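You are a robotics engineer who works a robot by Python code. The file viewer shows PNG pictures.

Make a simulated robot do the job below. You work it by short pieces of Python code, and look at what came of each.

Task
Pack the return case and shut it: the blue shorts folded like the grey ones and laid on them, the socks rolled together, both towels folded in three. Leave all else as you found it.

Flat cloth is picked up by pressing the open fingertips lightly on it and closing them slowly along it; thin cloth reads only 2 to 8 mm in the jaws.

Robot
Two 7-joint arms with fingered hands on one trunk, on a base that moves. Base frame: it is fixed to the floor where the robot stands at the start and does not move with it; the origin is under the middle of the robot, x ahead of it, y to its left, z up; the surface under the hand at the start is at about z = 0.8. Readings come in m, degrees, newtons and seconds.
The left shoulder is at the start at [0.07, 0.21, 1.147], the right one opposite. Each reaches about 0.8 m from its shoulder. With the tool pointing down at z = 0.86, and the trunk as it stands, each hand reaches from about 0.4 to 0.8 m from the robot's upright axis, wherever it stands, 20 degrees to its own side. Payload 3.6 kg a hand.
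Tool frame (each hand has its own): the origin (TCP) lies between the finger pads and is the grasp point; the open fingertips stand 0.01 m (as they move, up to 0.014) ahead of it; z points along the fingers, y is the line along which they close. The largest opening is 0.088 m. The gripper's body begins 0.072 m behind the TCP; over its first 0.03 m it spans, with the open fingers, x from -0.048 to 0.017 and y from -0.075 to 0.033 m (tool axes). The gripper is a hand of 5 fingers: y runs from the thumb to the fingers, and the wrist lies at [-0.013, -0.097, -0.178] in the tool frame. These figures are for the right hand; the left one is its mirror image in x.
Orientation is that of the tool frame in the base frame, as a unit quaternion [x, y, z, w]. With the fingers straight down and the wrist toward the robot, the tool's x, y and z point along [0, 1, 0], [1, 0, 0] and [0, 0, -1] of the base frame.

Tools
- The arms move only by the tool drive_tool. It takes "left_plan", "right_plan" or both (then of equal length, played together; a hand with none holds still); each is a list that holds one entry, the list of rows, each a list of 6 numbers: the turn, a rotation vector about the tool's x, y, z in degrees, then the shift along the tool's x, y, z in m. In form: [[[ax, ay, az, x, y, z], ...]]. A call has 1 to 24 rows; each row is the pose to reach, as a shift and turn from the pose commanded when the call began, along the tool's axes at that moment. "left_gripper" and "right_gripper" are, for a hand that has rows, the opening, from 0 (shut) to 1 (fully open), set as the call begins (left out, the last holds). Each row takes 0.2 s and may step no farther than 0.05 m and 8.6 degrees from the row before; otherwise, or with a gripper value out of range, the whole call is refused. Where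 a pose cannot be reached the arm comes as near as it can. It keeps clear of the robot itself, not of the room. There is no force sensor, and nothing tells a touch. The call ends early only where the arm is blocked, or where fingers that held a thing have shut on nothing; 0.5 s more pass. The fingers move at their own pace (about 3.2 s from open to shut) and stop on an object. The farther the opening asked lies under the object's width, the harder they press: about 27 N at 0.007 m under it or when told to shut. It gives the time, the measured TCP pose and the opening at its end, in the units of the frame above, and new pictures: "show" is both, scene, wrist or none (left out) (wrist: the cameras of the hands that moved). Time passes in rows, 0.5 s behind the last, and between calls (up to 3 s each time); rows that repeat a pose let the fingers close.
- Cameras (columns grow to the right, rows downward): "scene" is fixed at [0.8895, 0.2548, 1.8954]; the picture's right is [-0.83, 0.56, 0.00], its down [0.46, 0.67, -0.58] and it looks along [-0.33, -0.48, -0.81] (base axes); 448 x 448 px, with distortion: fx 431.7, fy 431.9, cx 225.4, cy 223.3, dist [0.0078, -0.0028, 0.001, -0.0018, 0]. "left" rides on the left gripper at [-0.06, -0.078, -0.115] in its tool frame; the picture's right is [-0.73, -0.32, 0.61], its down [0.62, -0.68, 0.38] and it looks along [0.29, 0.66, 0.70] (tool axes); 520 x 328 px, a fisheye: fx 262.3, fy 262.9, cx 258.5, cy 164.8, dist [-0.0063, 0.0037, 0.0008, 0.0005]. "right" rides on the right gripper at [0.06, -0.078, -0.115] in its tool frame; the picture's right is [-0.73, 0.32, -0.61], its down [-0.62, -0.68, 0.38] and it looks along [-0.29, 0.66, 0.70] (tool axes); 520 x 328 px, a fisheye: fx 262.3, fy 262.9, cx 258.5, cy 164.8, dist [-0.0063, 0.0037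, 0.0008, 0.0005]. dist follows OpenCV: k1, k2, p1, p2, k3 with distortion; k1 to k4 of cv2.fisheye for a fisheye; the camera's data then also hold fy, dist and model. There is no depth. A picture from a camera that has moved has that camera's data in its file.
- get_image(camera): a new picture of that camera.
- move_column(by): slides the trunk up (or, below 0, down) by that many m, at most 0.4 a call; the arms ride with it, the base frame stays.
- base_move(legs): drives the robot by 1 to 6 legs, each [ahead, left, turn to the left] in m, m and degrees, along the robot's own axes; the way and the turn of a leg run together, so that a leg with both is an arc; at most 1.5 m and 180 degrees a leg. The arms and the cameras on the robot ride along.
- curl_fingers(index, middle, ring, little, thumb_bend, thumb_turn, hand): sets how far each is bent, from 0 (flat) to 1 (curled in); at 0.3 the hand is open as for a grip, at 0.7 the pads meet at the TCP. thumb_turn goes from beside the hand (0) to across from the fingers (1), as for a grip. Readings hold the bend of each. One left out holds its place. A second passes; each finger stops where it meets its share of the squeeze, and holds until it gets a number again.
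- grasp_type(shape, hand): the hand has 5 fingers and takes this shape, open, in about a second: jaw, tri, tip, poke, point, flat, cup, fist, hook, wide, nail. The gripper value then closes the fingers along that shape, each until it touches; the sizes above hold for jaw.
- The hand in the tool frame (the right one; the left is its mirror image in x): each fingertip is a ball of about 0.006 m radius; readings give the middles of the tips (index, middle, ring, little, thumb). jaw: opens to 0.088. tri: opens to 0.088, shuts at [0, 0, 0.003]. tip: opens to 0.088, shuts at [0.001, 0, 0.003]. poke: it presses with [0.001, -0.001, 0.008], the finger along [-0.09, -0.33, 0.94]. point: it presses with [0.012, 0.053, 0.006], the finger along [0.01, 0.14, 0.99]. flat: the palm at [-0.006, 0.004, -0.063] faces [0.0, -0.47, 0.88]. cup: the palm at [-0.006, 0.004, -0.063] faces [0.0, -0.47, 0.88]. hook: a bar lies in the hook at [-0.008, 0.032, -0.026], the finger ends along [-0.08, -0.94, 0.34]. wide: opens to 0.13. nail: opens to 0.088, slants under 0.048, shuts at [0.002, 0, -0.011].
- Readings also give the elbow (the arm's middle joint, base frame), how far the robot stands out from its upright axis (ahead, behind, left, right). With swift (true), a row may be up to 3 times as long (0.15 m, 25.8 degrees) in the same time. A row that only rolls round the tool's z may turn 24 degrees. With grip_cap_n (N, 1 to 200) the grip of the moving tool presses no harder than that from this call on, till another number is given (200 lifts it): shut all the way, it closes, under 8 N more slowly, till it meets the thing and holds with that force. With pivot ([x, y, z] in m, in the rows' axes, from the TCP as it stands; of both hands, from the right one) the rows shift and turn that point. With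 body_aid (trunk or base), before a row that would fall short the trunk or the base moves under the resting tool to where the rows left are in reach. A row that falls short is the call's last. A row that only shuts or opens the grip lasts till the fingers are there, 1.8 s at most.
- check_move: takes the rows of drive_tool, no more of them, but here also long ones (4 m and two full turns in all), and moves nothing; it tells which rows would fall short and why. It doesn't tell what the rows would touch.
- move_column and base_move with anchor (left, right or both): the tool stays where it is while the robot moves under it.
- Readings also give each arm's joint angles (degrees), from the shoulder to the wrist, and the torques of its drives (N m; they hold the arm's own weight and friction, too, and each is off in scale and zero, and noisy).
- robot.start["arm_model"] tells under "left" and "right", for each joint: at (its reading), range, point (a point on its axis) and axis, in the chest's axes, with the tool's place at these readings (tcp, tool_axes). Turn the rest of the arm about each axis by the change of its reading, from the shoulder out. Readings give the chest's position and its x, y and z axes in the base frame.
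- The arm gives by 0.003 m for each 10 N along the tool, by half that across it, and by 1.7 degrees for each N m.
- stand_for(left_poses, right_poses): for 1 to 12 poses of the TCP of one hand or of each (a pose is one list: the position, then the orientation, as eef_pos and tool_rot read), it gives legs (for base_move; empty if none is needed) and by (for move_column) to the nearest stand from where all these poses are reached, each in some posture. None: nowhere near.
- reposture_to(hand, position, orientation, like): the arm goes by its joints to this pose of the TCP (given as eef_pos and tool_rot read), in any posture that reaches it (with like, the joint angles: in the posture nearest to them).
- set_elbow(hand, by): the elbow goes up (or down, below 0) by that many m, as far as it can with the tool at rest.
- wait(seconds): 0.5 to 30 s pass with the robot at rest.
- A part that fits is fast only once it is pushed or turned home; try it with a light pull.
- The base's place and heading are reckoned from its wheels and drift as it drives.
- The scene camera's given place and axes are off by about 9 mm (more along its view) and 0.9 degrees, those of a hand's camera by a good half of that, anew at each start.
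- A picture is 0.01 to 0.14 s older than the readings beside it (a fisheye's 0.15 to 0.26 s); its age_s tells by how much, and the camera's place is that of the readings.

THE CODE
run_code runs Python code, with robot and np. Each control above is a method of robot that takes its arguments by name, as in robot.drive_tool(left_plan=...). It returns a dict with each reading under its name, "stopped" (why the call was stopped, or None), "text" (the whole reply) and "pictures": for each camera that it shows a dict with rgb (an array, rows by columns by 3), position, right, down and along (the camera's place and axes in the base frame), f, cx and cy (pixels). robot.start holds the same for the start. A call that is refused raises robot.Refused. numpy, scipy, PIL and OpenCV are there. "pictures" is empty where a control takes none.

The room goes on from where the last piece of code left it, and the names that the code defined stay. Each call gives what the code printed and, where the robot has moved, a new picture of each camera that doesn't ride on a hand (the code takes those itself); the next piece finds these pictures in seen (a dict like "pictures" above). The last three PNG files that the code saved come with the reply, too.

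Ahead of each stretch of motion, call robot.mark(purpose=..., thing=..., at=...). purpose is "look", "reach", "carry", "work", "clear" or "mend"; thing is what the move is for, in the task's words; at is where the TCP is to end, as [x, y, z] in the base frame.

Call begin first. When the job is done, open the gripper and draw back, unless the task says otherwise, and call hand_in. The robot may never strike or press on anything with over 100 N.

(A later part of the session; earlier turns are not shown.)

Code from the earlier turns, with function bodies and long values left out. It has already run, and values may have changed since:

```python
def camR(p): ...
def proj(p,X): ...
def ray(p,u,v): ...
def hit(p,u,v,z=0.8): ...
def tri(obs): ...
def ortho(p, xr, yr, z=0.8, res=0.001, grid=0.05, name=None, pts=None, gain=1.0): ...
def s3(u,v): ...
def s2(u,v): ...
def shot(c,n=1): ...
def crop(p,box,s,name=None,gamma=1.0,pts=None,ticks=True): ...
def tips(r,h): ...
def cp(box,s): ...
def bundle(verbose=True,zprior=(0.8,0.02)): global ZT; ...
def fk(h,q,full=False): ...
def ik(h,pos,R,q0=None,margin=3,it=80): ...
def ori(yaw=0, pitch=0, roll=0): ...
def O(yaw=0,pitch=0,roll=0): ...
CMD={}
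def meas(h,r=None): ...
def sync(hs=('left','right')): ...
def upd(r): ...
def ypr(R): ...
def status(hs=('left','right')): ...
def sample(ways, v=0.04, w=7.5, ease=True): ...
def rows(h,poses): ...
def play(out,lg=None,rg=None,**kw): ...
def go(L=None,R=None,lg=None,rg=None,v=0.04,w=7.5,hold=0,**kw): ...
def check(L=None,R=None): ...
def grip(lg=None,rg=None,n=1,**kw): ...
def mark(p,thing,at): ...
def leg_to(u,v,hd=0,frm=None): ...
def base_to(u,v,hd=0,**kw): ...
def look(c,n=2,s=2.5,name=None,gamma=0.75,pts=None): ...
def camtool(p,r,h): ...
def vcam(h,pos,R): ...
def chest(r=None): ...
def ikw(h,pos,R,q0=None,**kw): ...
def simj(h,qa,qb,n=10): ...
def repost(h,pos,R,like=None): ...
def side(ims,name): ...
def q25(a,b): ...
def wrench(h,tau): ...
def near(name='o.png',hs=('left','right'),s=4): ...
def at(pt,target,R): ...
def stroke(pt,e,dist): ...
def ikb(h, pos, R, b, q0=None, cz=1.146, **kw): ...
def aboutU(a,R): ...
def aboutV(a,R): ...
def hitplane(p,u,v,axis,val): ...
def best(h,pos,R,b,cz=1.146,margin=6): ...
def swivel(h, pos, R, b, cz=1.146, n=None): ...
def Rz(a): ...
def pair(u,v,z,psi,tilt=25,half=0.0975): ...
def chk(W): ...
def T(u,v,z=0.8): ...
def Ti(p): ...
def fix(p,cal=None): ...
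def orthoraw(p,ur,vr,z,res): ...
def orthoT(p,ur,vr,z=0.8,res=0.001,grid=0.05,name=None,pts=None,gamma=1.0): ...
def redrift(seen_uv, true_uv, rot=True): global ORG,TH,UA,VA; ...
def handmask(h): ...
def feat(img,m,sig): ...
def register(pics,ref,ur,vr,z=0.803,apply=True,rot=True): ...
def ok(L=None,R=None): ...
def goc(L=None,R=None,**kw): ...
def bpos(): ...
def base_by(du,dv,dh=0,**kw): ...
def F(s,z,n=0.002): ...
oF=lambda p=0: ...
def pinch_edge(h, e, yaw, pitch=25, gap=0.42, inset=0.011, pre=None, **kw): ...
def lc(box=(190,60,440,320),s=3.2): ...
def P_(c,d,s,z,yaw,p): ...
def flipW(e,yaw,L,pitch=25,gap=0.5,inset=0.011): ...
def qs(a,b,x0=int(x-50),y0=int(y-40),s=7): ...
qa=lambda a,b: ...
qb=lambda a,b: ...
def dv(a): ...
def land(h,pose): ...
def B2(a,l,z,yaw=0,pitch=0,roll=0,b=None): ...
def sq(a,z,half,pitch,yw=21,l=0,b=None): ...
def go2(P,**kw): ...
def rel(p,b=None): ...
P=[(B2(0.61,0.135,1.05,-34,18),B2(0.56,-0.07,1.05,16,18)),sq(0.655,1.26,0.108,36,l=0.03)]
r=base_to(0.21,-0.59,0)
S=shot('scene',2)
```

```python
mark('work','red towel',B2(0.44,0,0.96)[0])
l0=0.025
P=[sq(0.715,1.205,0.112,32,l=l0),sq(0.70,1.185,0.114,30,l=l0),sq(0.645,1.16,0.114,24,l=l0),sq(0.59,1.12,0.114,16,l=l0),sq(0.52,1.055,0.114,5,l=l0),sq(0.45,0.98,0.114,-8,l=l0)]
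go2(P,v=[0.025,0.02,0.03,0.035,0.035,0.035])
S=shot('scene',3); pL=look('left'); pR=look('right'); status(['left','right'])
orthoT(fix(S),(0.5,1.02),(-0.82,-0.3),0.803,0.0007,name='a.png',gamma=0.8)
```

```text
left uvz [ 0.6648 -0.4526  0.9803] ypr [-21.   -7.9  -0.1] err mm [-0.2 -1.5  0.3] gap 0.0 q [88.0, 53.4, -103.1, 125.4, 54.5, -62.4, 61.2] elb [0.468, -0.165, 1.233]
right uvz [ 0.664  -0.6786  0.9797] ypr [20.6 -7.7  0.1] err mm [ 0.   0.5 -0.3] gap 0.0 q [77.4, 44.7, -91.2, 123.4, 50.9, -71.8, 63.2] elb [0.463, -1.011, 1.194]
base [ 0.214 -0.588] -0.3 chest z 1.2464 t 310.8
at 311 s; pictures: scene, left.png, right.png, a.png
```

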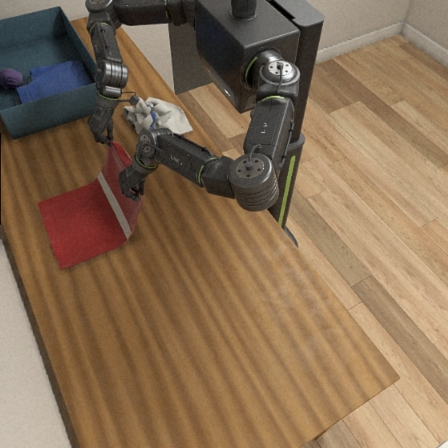

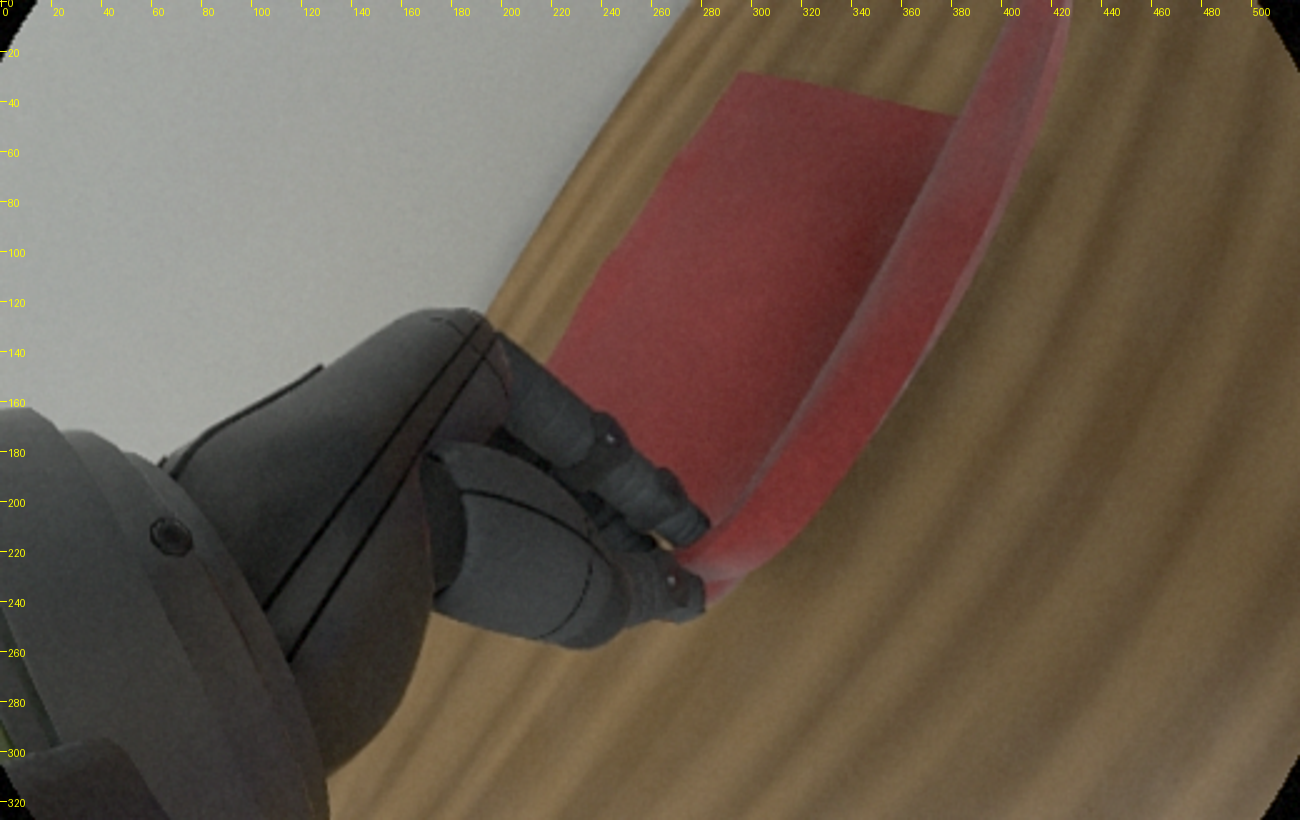

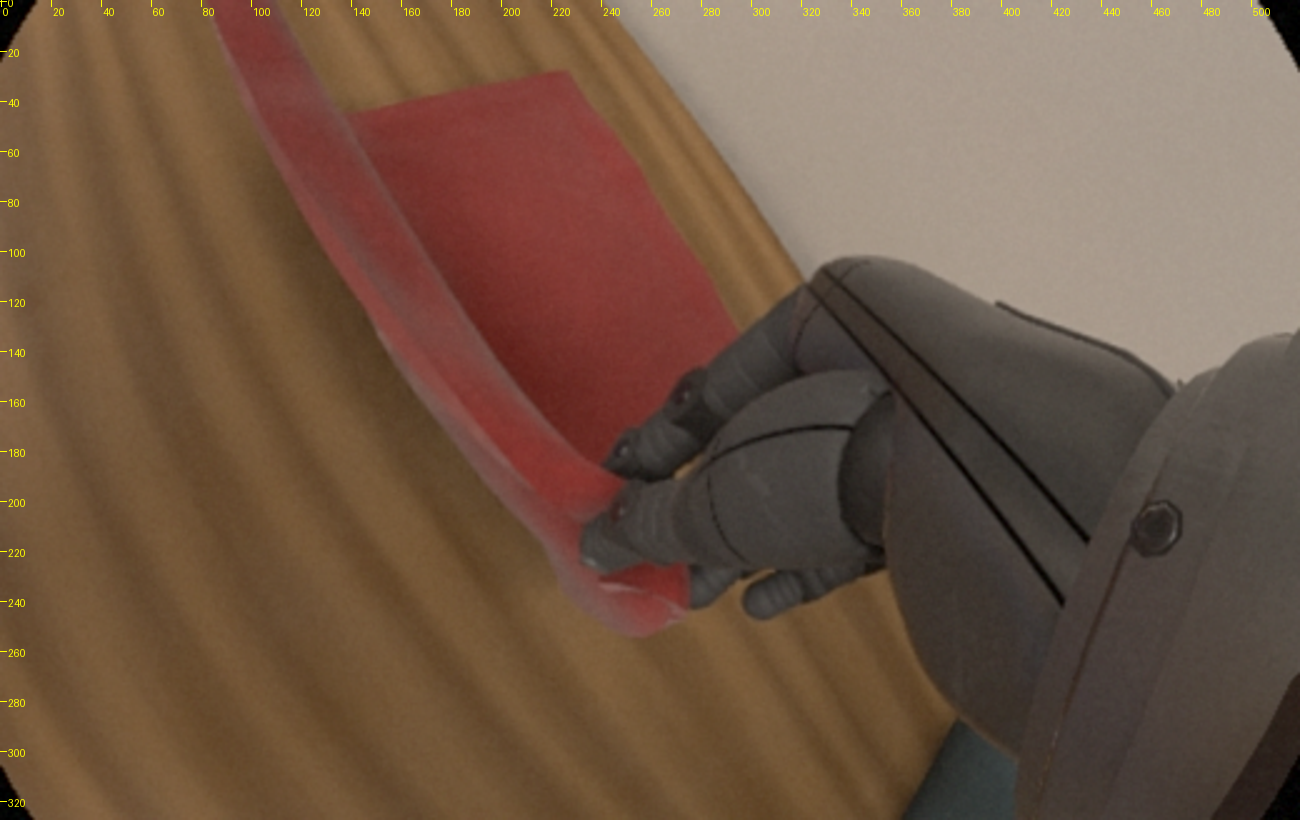

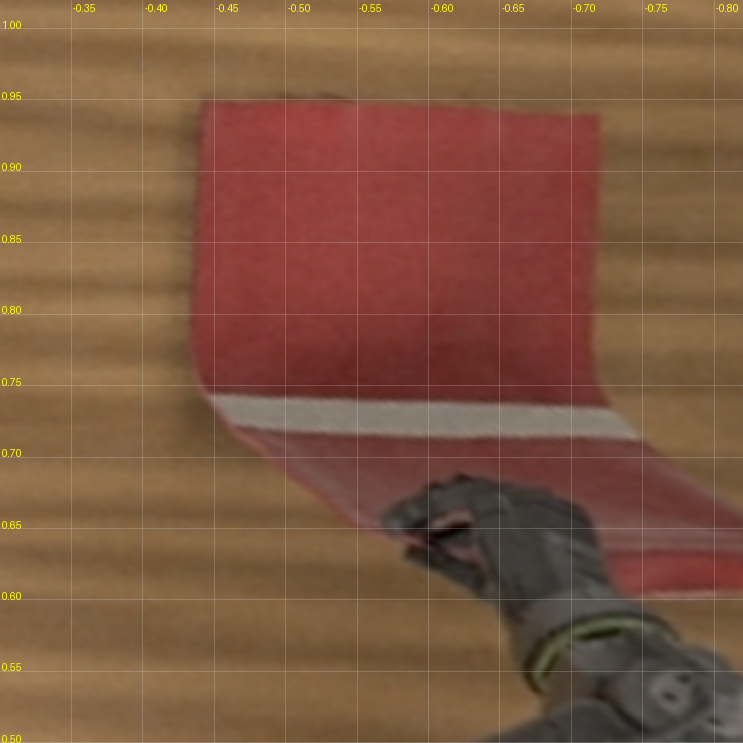

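```python
bw=(bpos()[0],bpos()[1],-1.5)
l0=0.034
mark('work','red towel',B2(0.555,l0,0.826,b=bw)[0])
P=[sq(0.443,0.94,0.114,-15,l=l0-0.006,b=bw),sq(0.465,0.898,0.115,-24,l=l0-0.004,b=bw),sq(0.515,0.86,0.115,-32,l=l0-0.002,b=bw),sq(0.552,0.827,0.116,-36,l=l0,b=bw)]
Pw=[sq(0.572,0.838,0.118,-34,l=l0,b=bw),sq(0.59,0.87,0.12,-22,l=l0,b=bw)]
print(ok([p[0] for p in P+Pw],[p[1] for p in P+Pw]))
go2(P,v=0.028)
S=shot('scene',3); pL=look('left'); pR=look('right'); status(['left','right'])
orthoT(fix(S),(0.55,1.0),(-0.82,-0.35),0.806,0.0006,name='a.png',gamma=0.8)
```

```text
True
left uvz [ 0.7707 -0.4544  0.827 ] ypr [-22.4 -36.1  -0.3] err mm [ 0.6 -1.8  0. ] gap 0.0 q [72.2, 17.8, -102.2, 52.7, 86.5, -64.7, 15.3] elb [0.541, -0.33, 1.151]
right uvz [ 0.764  -0.6825  0.8273] ypr [ 19.6 -35.9   0.3] err mm [-0.1  1.9  0.3] gap 0.0 q [68.8, 13.4, -94.9, 51.8, 79.0, -68.5, 21.5] elb [0.52, -0.86, 1.136]
base [ 0.214 -0.588] -0.3 chest z 1.2484 t 313.3
at 313 s; pictures: scene, left.png, right.png, a.png
```

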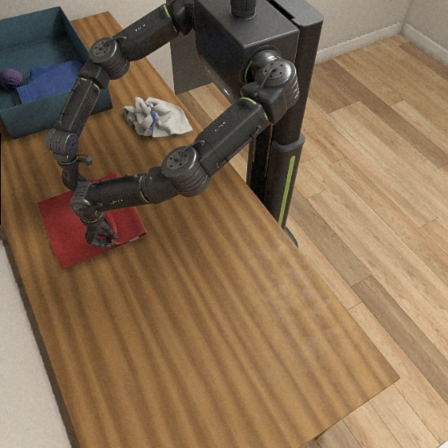

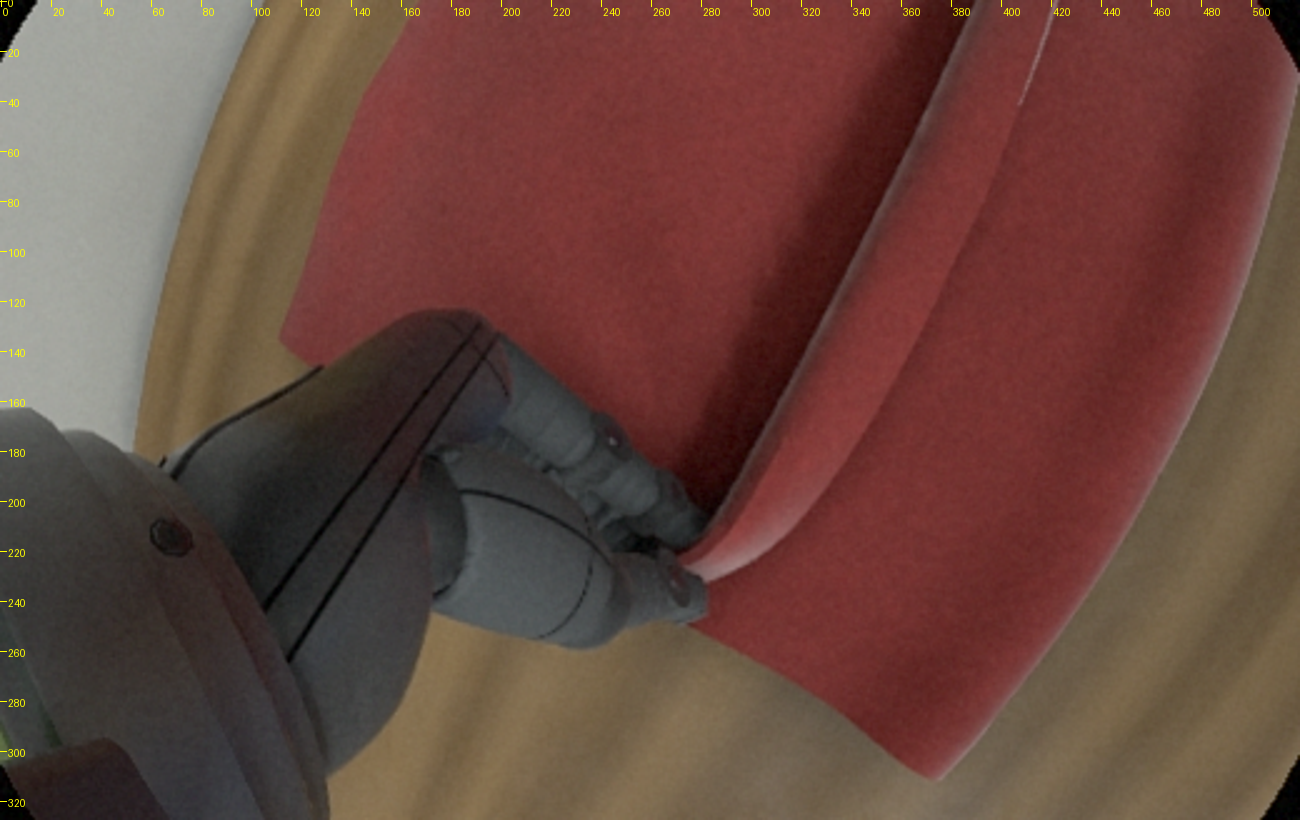

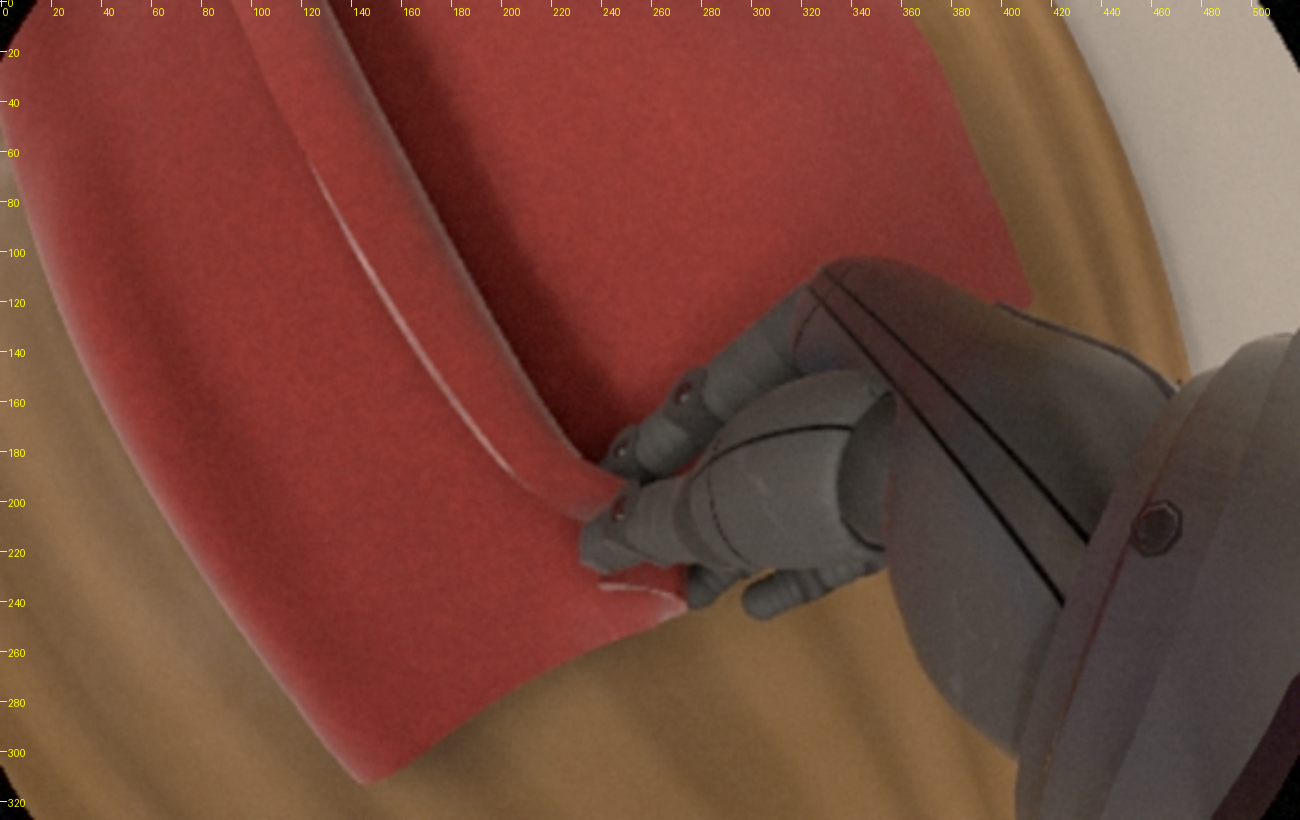

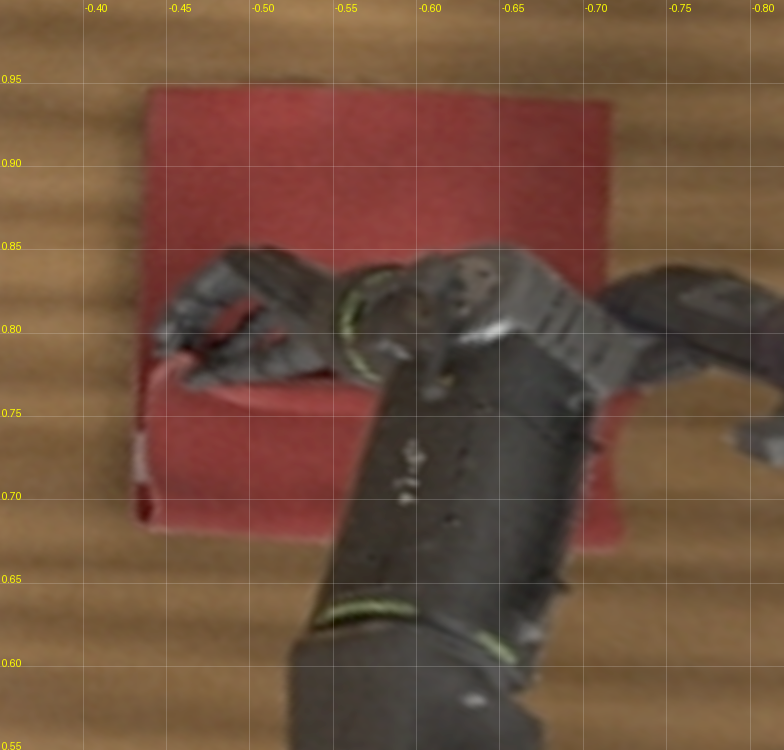

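```python
mark('clear','red towel',B2(0.6,l0,0.87,b=bw)[0])
grip(0.32,0.32,n=4); status(['left','right'])
go2([sq(0.574,0.834,0.118,-35,l=l0,b=bw),sq(0.60,0.852,0.12,-26,yw=15,l=l0,b=bw),sq(0.64,0.885,0.122,-8,yw=8,l=l0,b=bw)],v=[0.02,0.025,0.035])
S=shot('scene',3); pL=look('left'); pR=look('right'); status(['left','right'])
orthoT(fix(S),(0.55,1.0),(-0.82,-0.35),0.806,0.0006,name='a.png',gamma=0.8)
```

```text
left uvz [ 0.7713 -0.4522  0.8269] ypr [-22.4 -36.1  -0. ] err mm [ 1.2  0.3 -0.1] gap 0.0313 q [72.3, 18.0, -102.3, 52.7, 86.3, -64.7, 15.2] elb [0.541, -0.33, 1.151]
right uvz [ 0.7645 -0.6848  0.8268] ypr [ 19.6 -35.8   0.1] err mm [ 0.5 -0.4 -0.2] gap 0.0298 q [68.9, 13.6, -95.0, 51.9, 78.8, -68.4, 21.5] elb [0.52, -0.861, 1.136]
base [ 0.214 -0.588] -0.3 chest z 1.2483 t 315.4
left uvz [ 0.8591 -0.4492  0.8849] ypr [-9.9 -8.1 -0.1] err mm [ 0.9 -0.3 -0.1] gap 0.0313 q [79.3, 26.5, -105.1, 66.0, 68.0, -44.6, 43.5] elb [0.539, -0.285, 1.186]
right uvz [ 0.8522 -0.6927  0.8854] ypr [ 6.3 -8.   0.1] err mm [0.3 0.  0.4] gap 0.0298 q [75.1, 22.6, -97.3, 66.7, 58.8, -51.7, 50.7] elb [0.518, -0.909, 1.168]
base [ 0.214 -0.588] -0.3 chest z 1.2471 t 317.3
at 317 s; pictures: scene, left.png, right.png, a.png
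```

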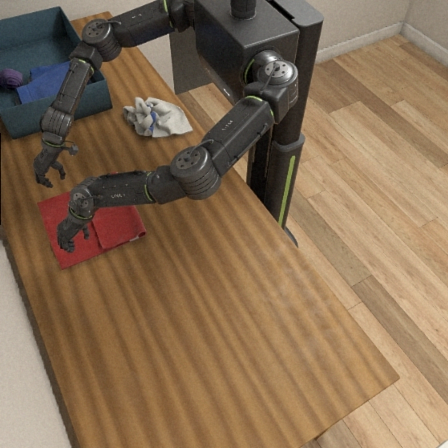

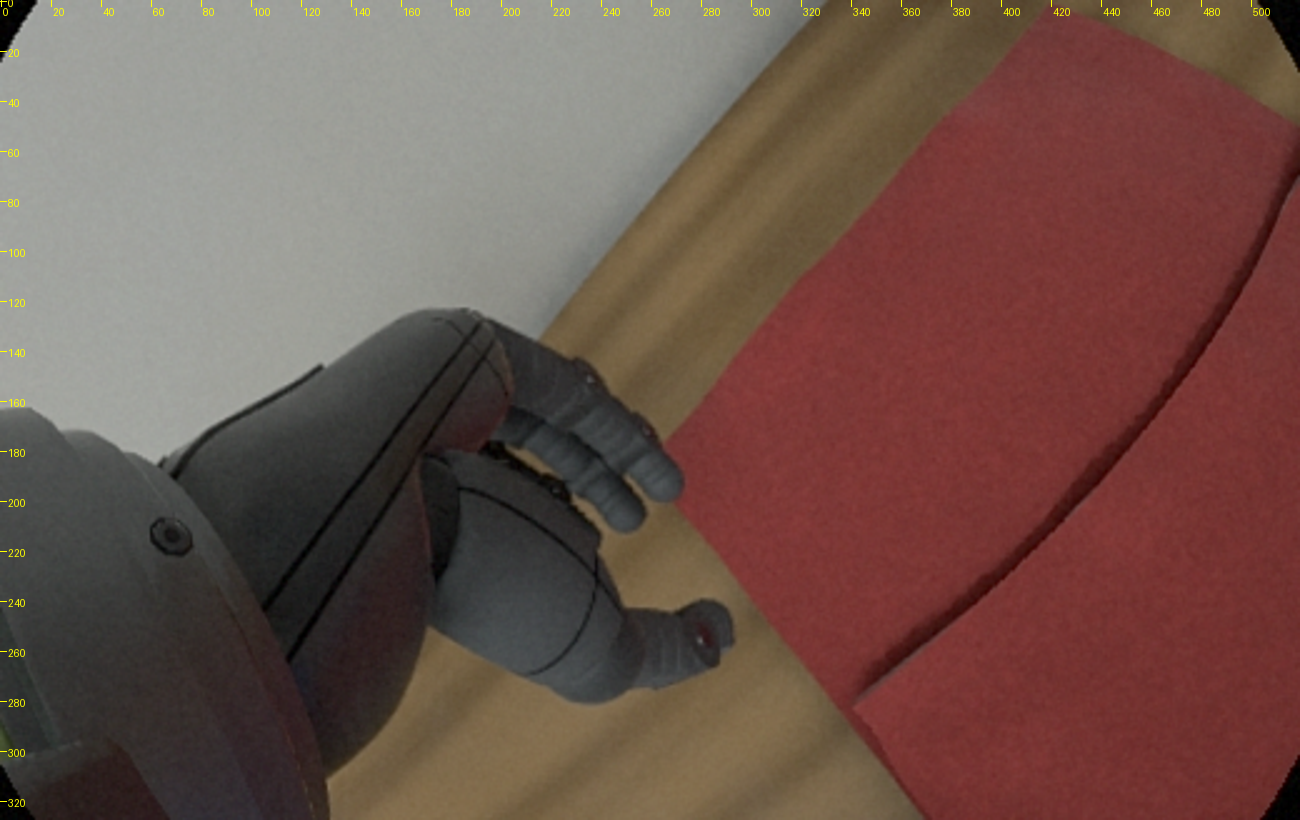

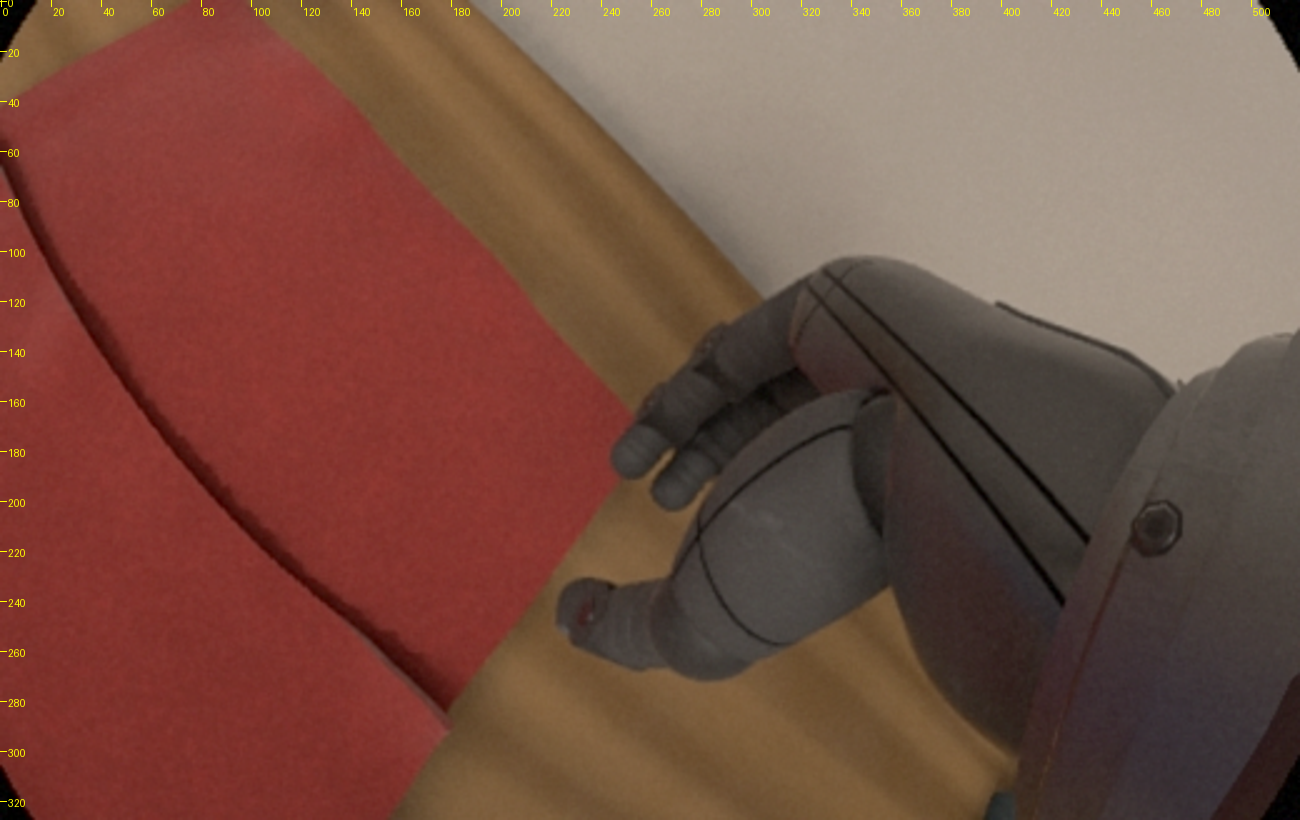

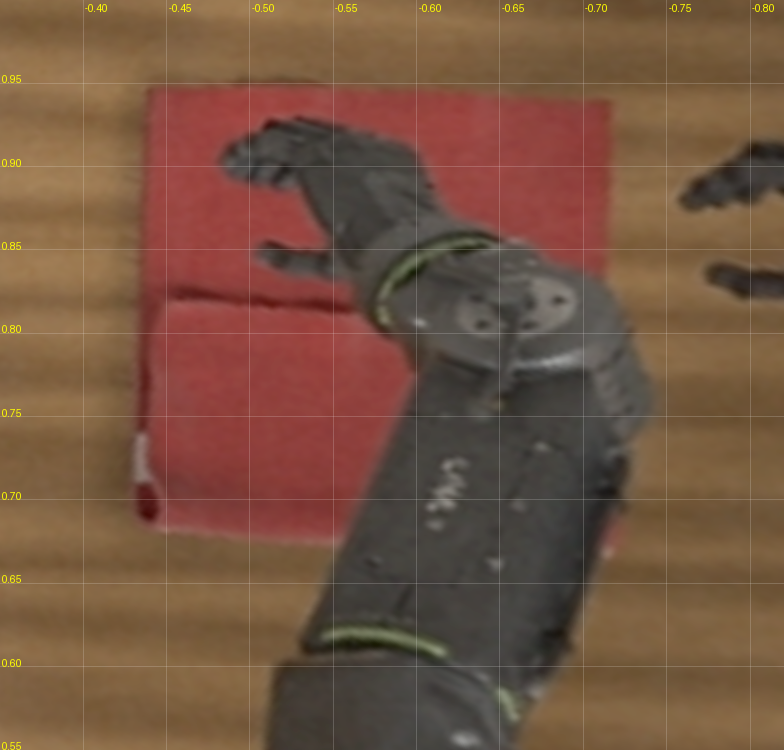

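```python
fL,fR=fix(pL),fix(pR)
print('far corners',Ti(hit(fL,*q25(1052,5),0.803)).round(3),Ti(hit(fR,*q25(235,-20),0.803)).round(3))
print('far edge L',[Ti(hit(fL,*q25(*a),0.803)).round(3) for a in [(668,440),(800,278),(945,120)]])
print('far edge R',[Ti(hit(fR,*q25(*a),0.803)).round(3) for a in [(632,415),(497,255),(350,95)]])
print('flap corners',Ti(hit(fL,*q25(852,708),0.809)).round(3),Ti(hit(fR,*q25(450,732),0.809)).round(3))
print('flap edge',[Ti(hit(fL,*q25(*a),0.809)).round(3) for a in [(1020,570),(1160,420),(1280,215)]],[Ti(hit(fR,*q25(*a),0.809)).round(3) for a in [(290,580),(130,390),(30,240)]])
print('sides',[Ti(hit(fL,*q25(*a),0.803)).round(3) for a in [(680,503),(800,655),(922,812)]],[Ti(hit(fR,*q25(*a),0.803)).round(3) for a in [(618,485),(540,600),(460,700)]])
a=orthoT(fL,(0.65,1.0),(-0.76,-0.40),0.805,0.0006,gamma=0.7); b=orthoT(fR,(0.65,1.0),(-0.76,-0.40),0.805,0.0006,gamma=0.7); side([a,b],'a.png')
S=shot('scene',6); crop(S,(100,200,160,270),12,'b.png',gamma=0.7)
```

```text
far corners [ 0.934 -0.709  0.803] [ 0.944 -0.428  0.803]
far edge L [array([ 0.937, -0.447,  0.803]), array([ 0.941, -0.53 ,  0.803]), array([ 0.938, -0.623,  0.803])]
far edge R [array([ 0.935, -0.699,  0.803]), array([ 0.942, -0.616,  0.803]), array([ 0.945, -0.521,  0.803])]
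flap corners [ 0.812 -0.437  0.809] [ 0.798 -0.712  0.809]
flap edge [array([ 0.806, -0.504,  0.809]), array([ 0.802, -0.568,  0.809]), array([ 0.804, -0.659,  0.809])] [array([ 0.802, -0.645,  0.809]), array([ 0.805, -0.569,  0.809]), array([ 0.807, -0.502,  0.809])]
sides [array([ 0.914, -0.434,  0.803]), array([ 0.838, -0.433,  0.803]), array([ 0.769, -0.431,  0.803])] [array([ 0.908, -0.711,  0.803]), array([ 0.853, -0.712,  0.803]), array([ 0.809, -0.71 ,  0.803])]
at 317 s; pictures: a.png, b.png
```

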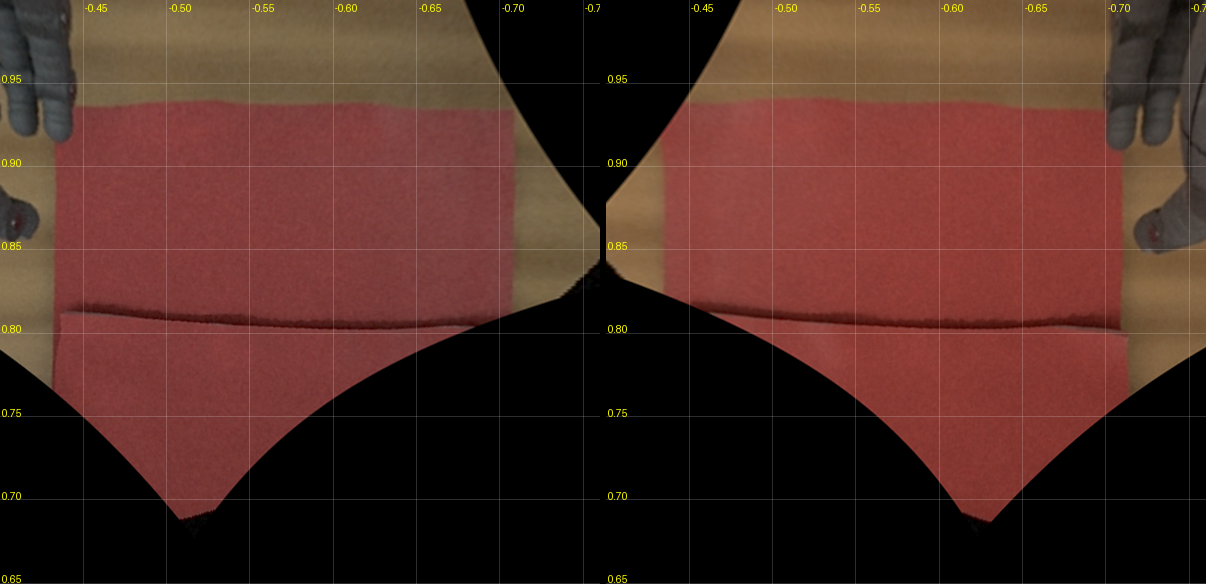

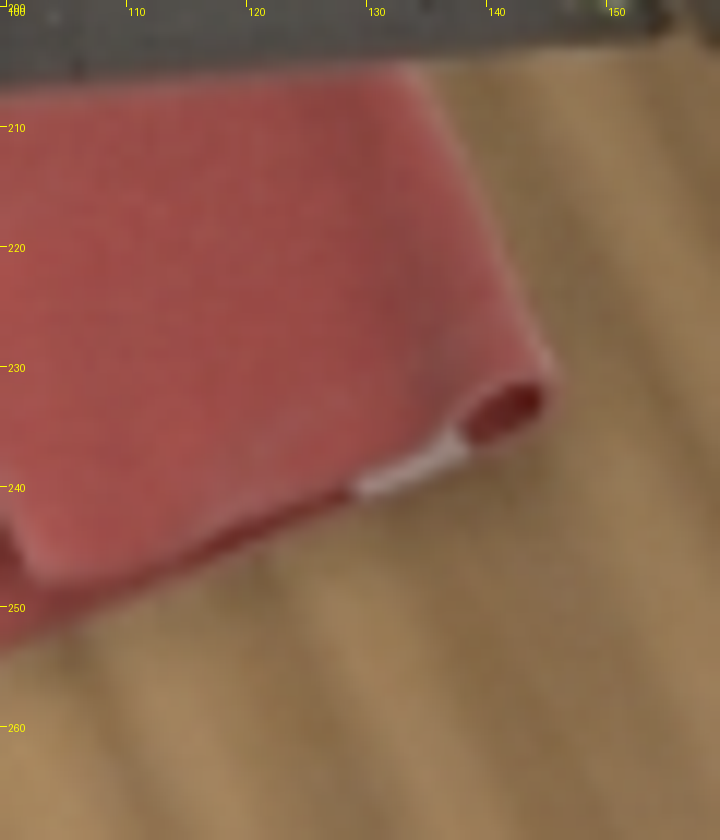

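```python
cL=np.array([0.937-0.017,-0.434-0.024]); cR=np.array([0.935-0.017,-0.711+0.024])
RL,RR=O(0,0),O(0,0)
WL=[(T(*cL,0.845),RL),(T(*cL,0.8105),RL)]; WR=[(T(*cR,0.845),RR),(T(*cR,0.8105),RR)]
mark('reach','red towel',WL[-1][0])
if not ok(WL,WR):
    r=base_by(0.04,0); print(bpos())
goc(L=WL[:1],R=WR[:1],lg=0.45,rg=0.45,v=0.03)
pL=shot('left',2); pR=shot('right',2); fL,fR=fix(pL),fix(pR); status(['left','right'])
tl=[Ti(p) for p in land('left',WL[-1])]; tr=[Ti(p) for p in land('right',WR[-1])]
a=orthoT(fL,(0.82,1.0),(-0.56,-0.39),0.803,0.0003,gamma=0.7,pts=tl); b=orthoT(fR,(0.82,1.0),(-0.76,-0.59),0.803,0.0003,gamma=0.7,pts=tr); side([a,b],'a.png')
```

```text
['right hand would fall short: row 2 (row 2: the arm is stretched; short by 0.009 m and 0.0 degrees; the last pose is in reach with the trunk moved by -0.15 m; with body_aid the robot looks for a place from which the rows are in reach)']
(np.float64(0.2535506639857754), np.float64(-0.5871973839404894), np.float64(-0.26457515334361115))
left uvz [ 0.9202 -0.4574  0.8443] ypr [-0.  -0.2 -0.1] err mm [ 0.2  0.6 -0.7] gap 0.0394 q [73.4, 21.4, -105.7, 59.8, 49.2, -40.6, 65.6] elb [0.579, -0.313, 1.155]
right uvz [ 0.9184 -0.687   0.8443] ypr [-0.2 -0.   0.2] err mm [ 0.4 -0.  -0.7] gap 0.0397 q [69.5, 17.1, -97.9, 57.5, 44.2, -45.2, 64.3] elb [0.557, -0.881, 1.138]
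base [ 0.254 -0.587] -0.3 chest z 1.2471 t 320.0
at 320 s; pictures: scene, a.png
```

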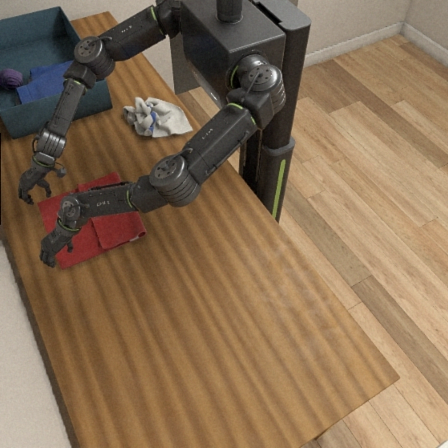

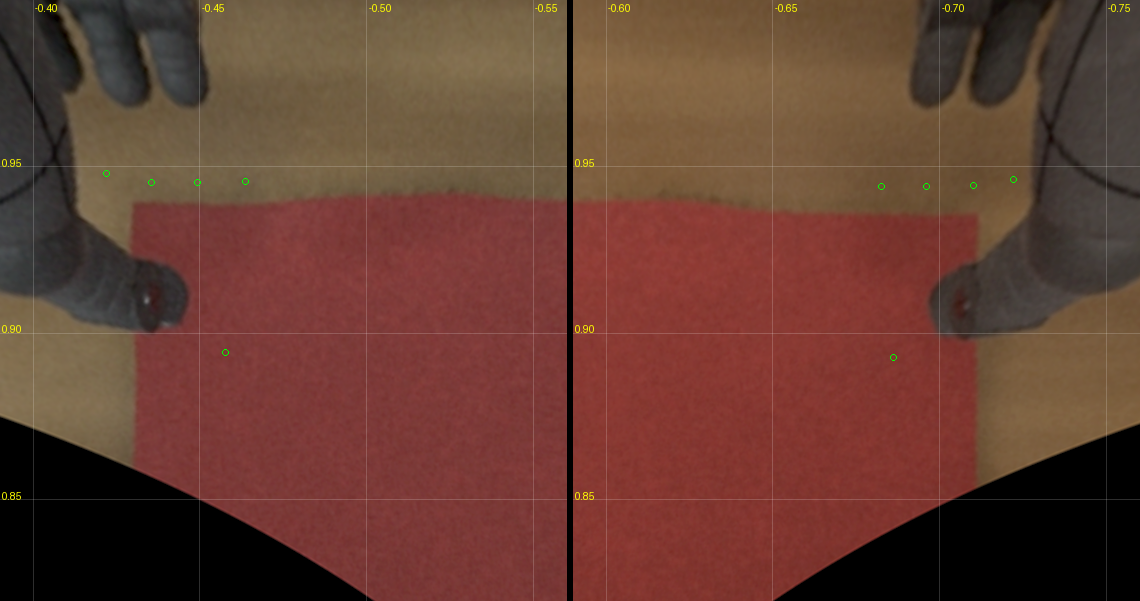

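```python
cL=cL+[0.002,0.002]
goc(L=[(T(*cL,0.8107),RL)],R=[(T(*cR,0.8107),RR)],v=0.018)
grip(0,0,n=9); status(['left','right'])
mark('work','red towel',T(0.715,-0.57,0.834))
def W2(du,z,p,yw=0): return ((T(cL[0]+du,cL[1],z),O(-yw,p)),(T(cR[0]+du-0.003*(du<-0.1),cR[1],z),O(yw,p)))
go2([W2(-0.008,0.838,3),W2(-0.04,0.876,10),W2(-0.095,0.895,18,4),W2(-0.155,0.878,25,8)],v=0.028)
S=shot('scene',3); pL=look('left'); pR=look('right'); status(['left','right'])
crop(S,(30,160,170,280),7,'a.png',gamma=0.7)
```

```text
left uvz [ 0.9225 -0.4567  0.8122] ypr [-0.  -0.2 -0.1] err mm [ 0.5 -0.7  1.5] gap 0.0 q [69.2, 17.7, -105.1, 51.0, 49.5, -36.2, 63.0] elb [0.576, -0.332, 1.133]
right uvz [ 0.9181 -0.6864  0.812 ] ypr [-0.2  0.1  0.2] err mm [0.1 0.6 1.3] gap 0.0 q [65.8, 13.5, -97.6, 49.6, 43.3, -40.7, 62.8] elb [0.553, -0.862, 1.119]
base [ 0.253 -0.587] -0.3 chest z 1.2471 t 324.7
left uvz [ 0.7672 -0.4566  0.8784] ypr [-7.9 24.8 -0.2] err mm [ 0.2 -0.6  0.4] gap 0.0 q [63.5, 46.9, -108.1, 113.6, -14.6, -61.7, 104.6] elb [0.504, -0.191, 1.136]
right uvz [ 0.7602 -0.6865  0.8776] ypr [ 7.8 25.   0. ] err mm [ 0.2  0.5 -0.4] gap 0.0 q [59.4, 41.4, -103.8, 113.0, -14.0, -66.3, 101.1] elb [0.482, -0.998, 1.115]
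base [ 0.254 -0.587] -0.3 chest z 1.2469 t 326.9
at 327 s; pictures: scene, left.png, right.png, a.png
```

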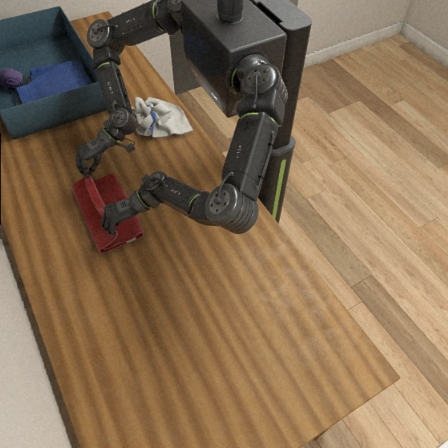

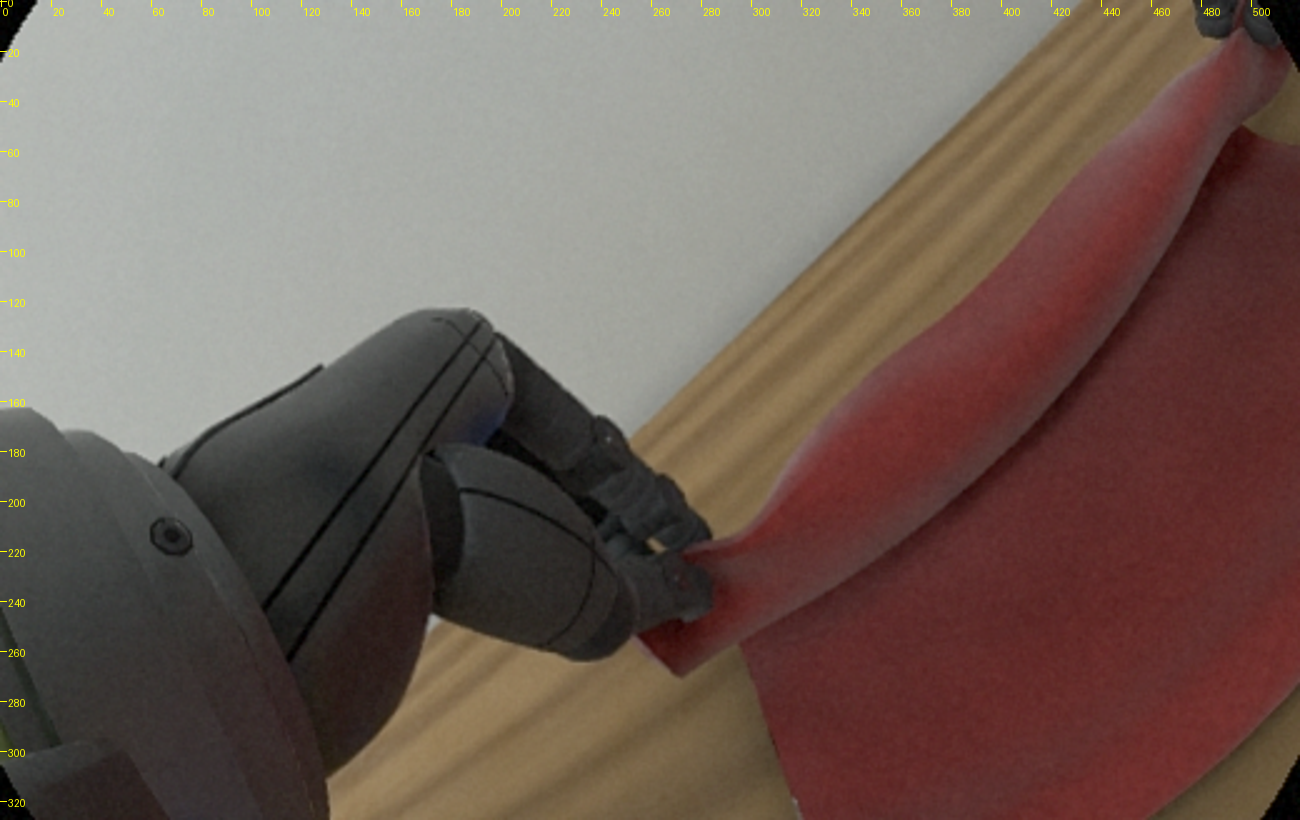

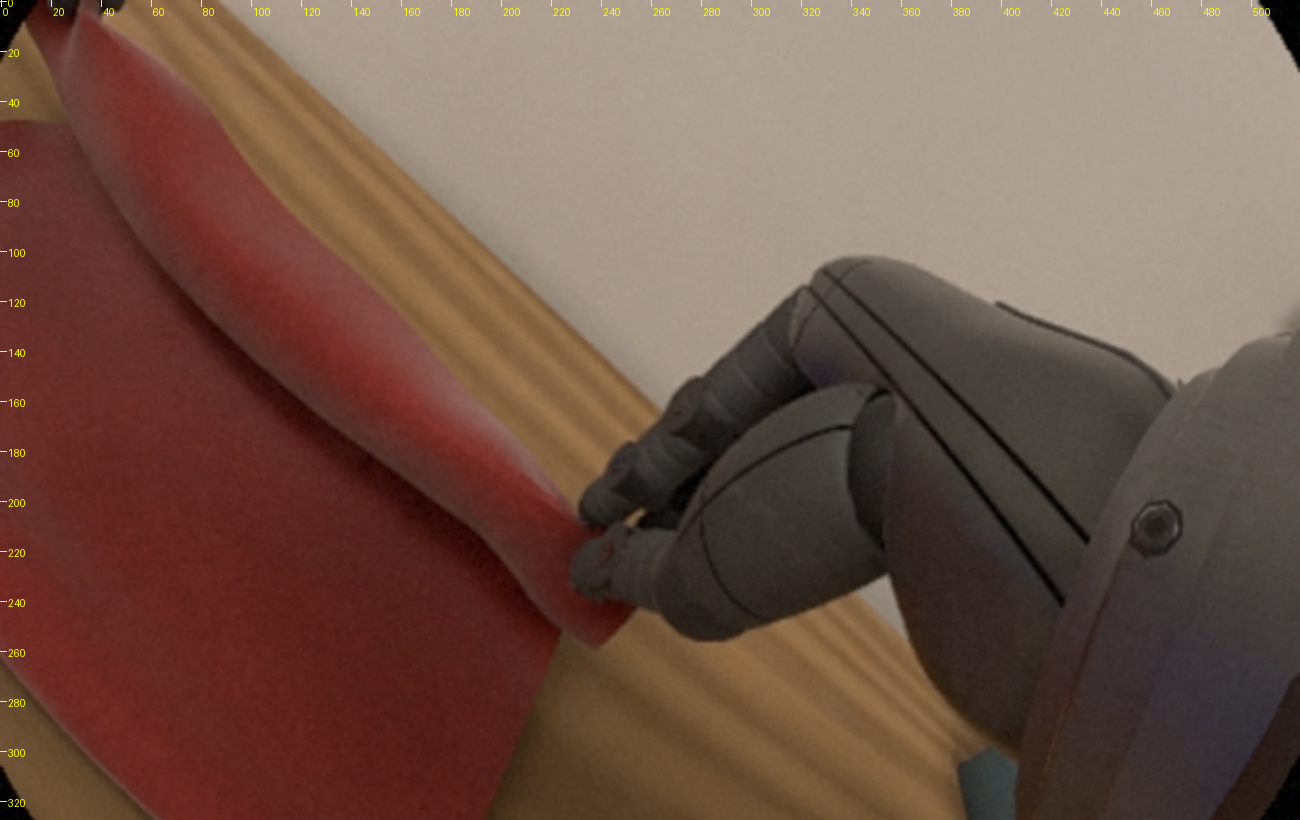

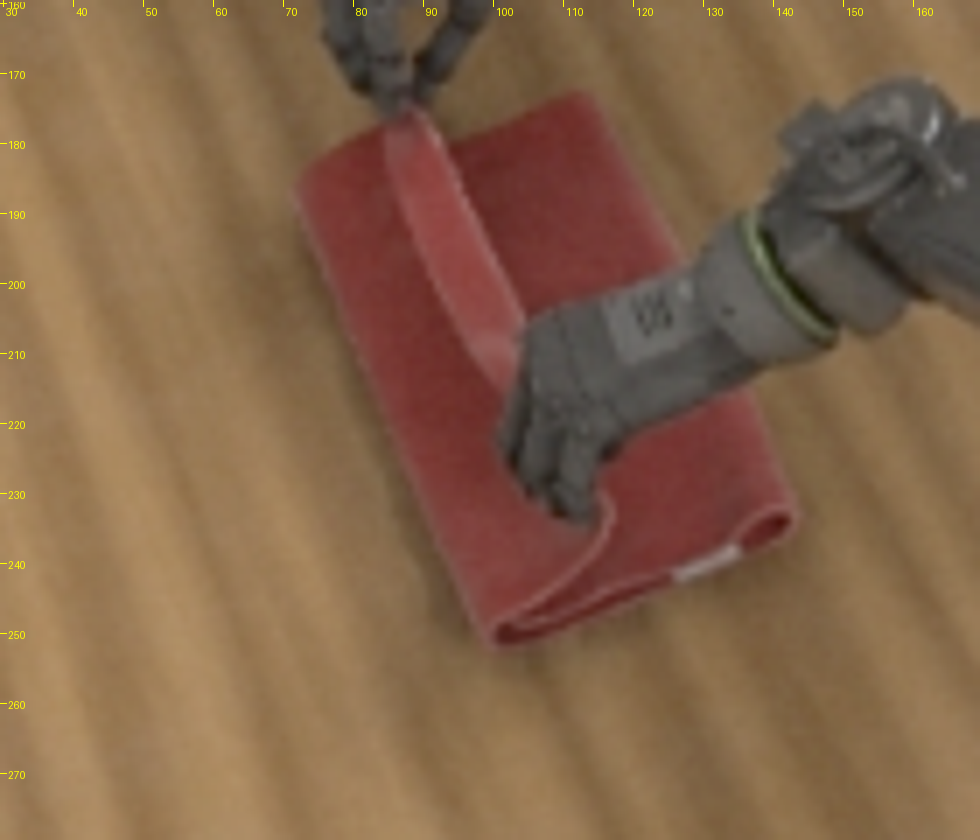

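```python
go2([W2(-0.19,0.853,28,8),W2(-0.206,0.834,30,8)],v=0.022)
mark('clear','red towel',T(0.67,-0.57,0.87))
grip(0.32,0.32,n=4); status(['left','right'])
go2([W2(-0.226,0.842,28,8),W2(-0.245,0.862,20,6),W2(-0.24,0.885,12,4)],v=0.022)
S=shot('scene',3); pL=look('left'); pR=look('right'); status(['left','right'])
crop(S,(30,160,170,280),7,'a.png',gamma=0.7)
```

```text
left uvz [ 0.7169 -0.4563  0.8335] ypr [-8.1 29.8 -0.2] err mm [ 0.9 -0.3 -0.5] gap 0.0276 q [53.2, 46.2, -111.3, 112.6, -32.7, -68.1, 113.2] elb [0.482, -0.192, 1.099]
right uvz [ 0.7092 -0.6868  0.8334] ypr [ 7.8 30.2  0.1] err mm [ 0.2  0.2 -0.6] gap 0.0291 q [48.7, 40.9, -106.8, 112.0, -32.3, -71.5, 108.5] elb [0.454, -0.995, 1.076]
base [ 0.254 -0.587] -0.3 chest z 1.2468 t 330.3
left uvz [ 0.6832 -0.4564  0.8847] ypr [-4.1 12.  -0.2] err mm [ 1.2 -0.4 -0.3] gap 0.0276 q [61.9, 50.4, -106.2, 128.7, -0.3, -74.1, 97.9] elb [0.49, -0.177, 1.138]
right uvz [ 0.6752 -0.6863  0.8844] ypr [ 4.  11.9  0.1] err mm [ 0.2  0.7 -0.6] gap 0.0291 q [50.1, 44.3, -93.9, 127.7, -1.7, -80.1, 90.3] elb [0.454, -1.009, 1.092]
base [ 0.254 -0.587] -0.3 chest z 1.2469 t 331.7
at 332 s; pictures: scene, left.png, right.png, a.png
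```

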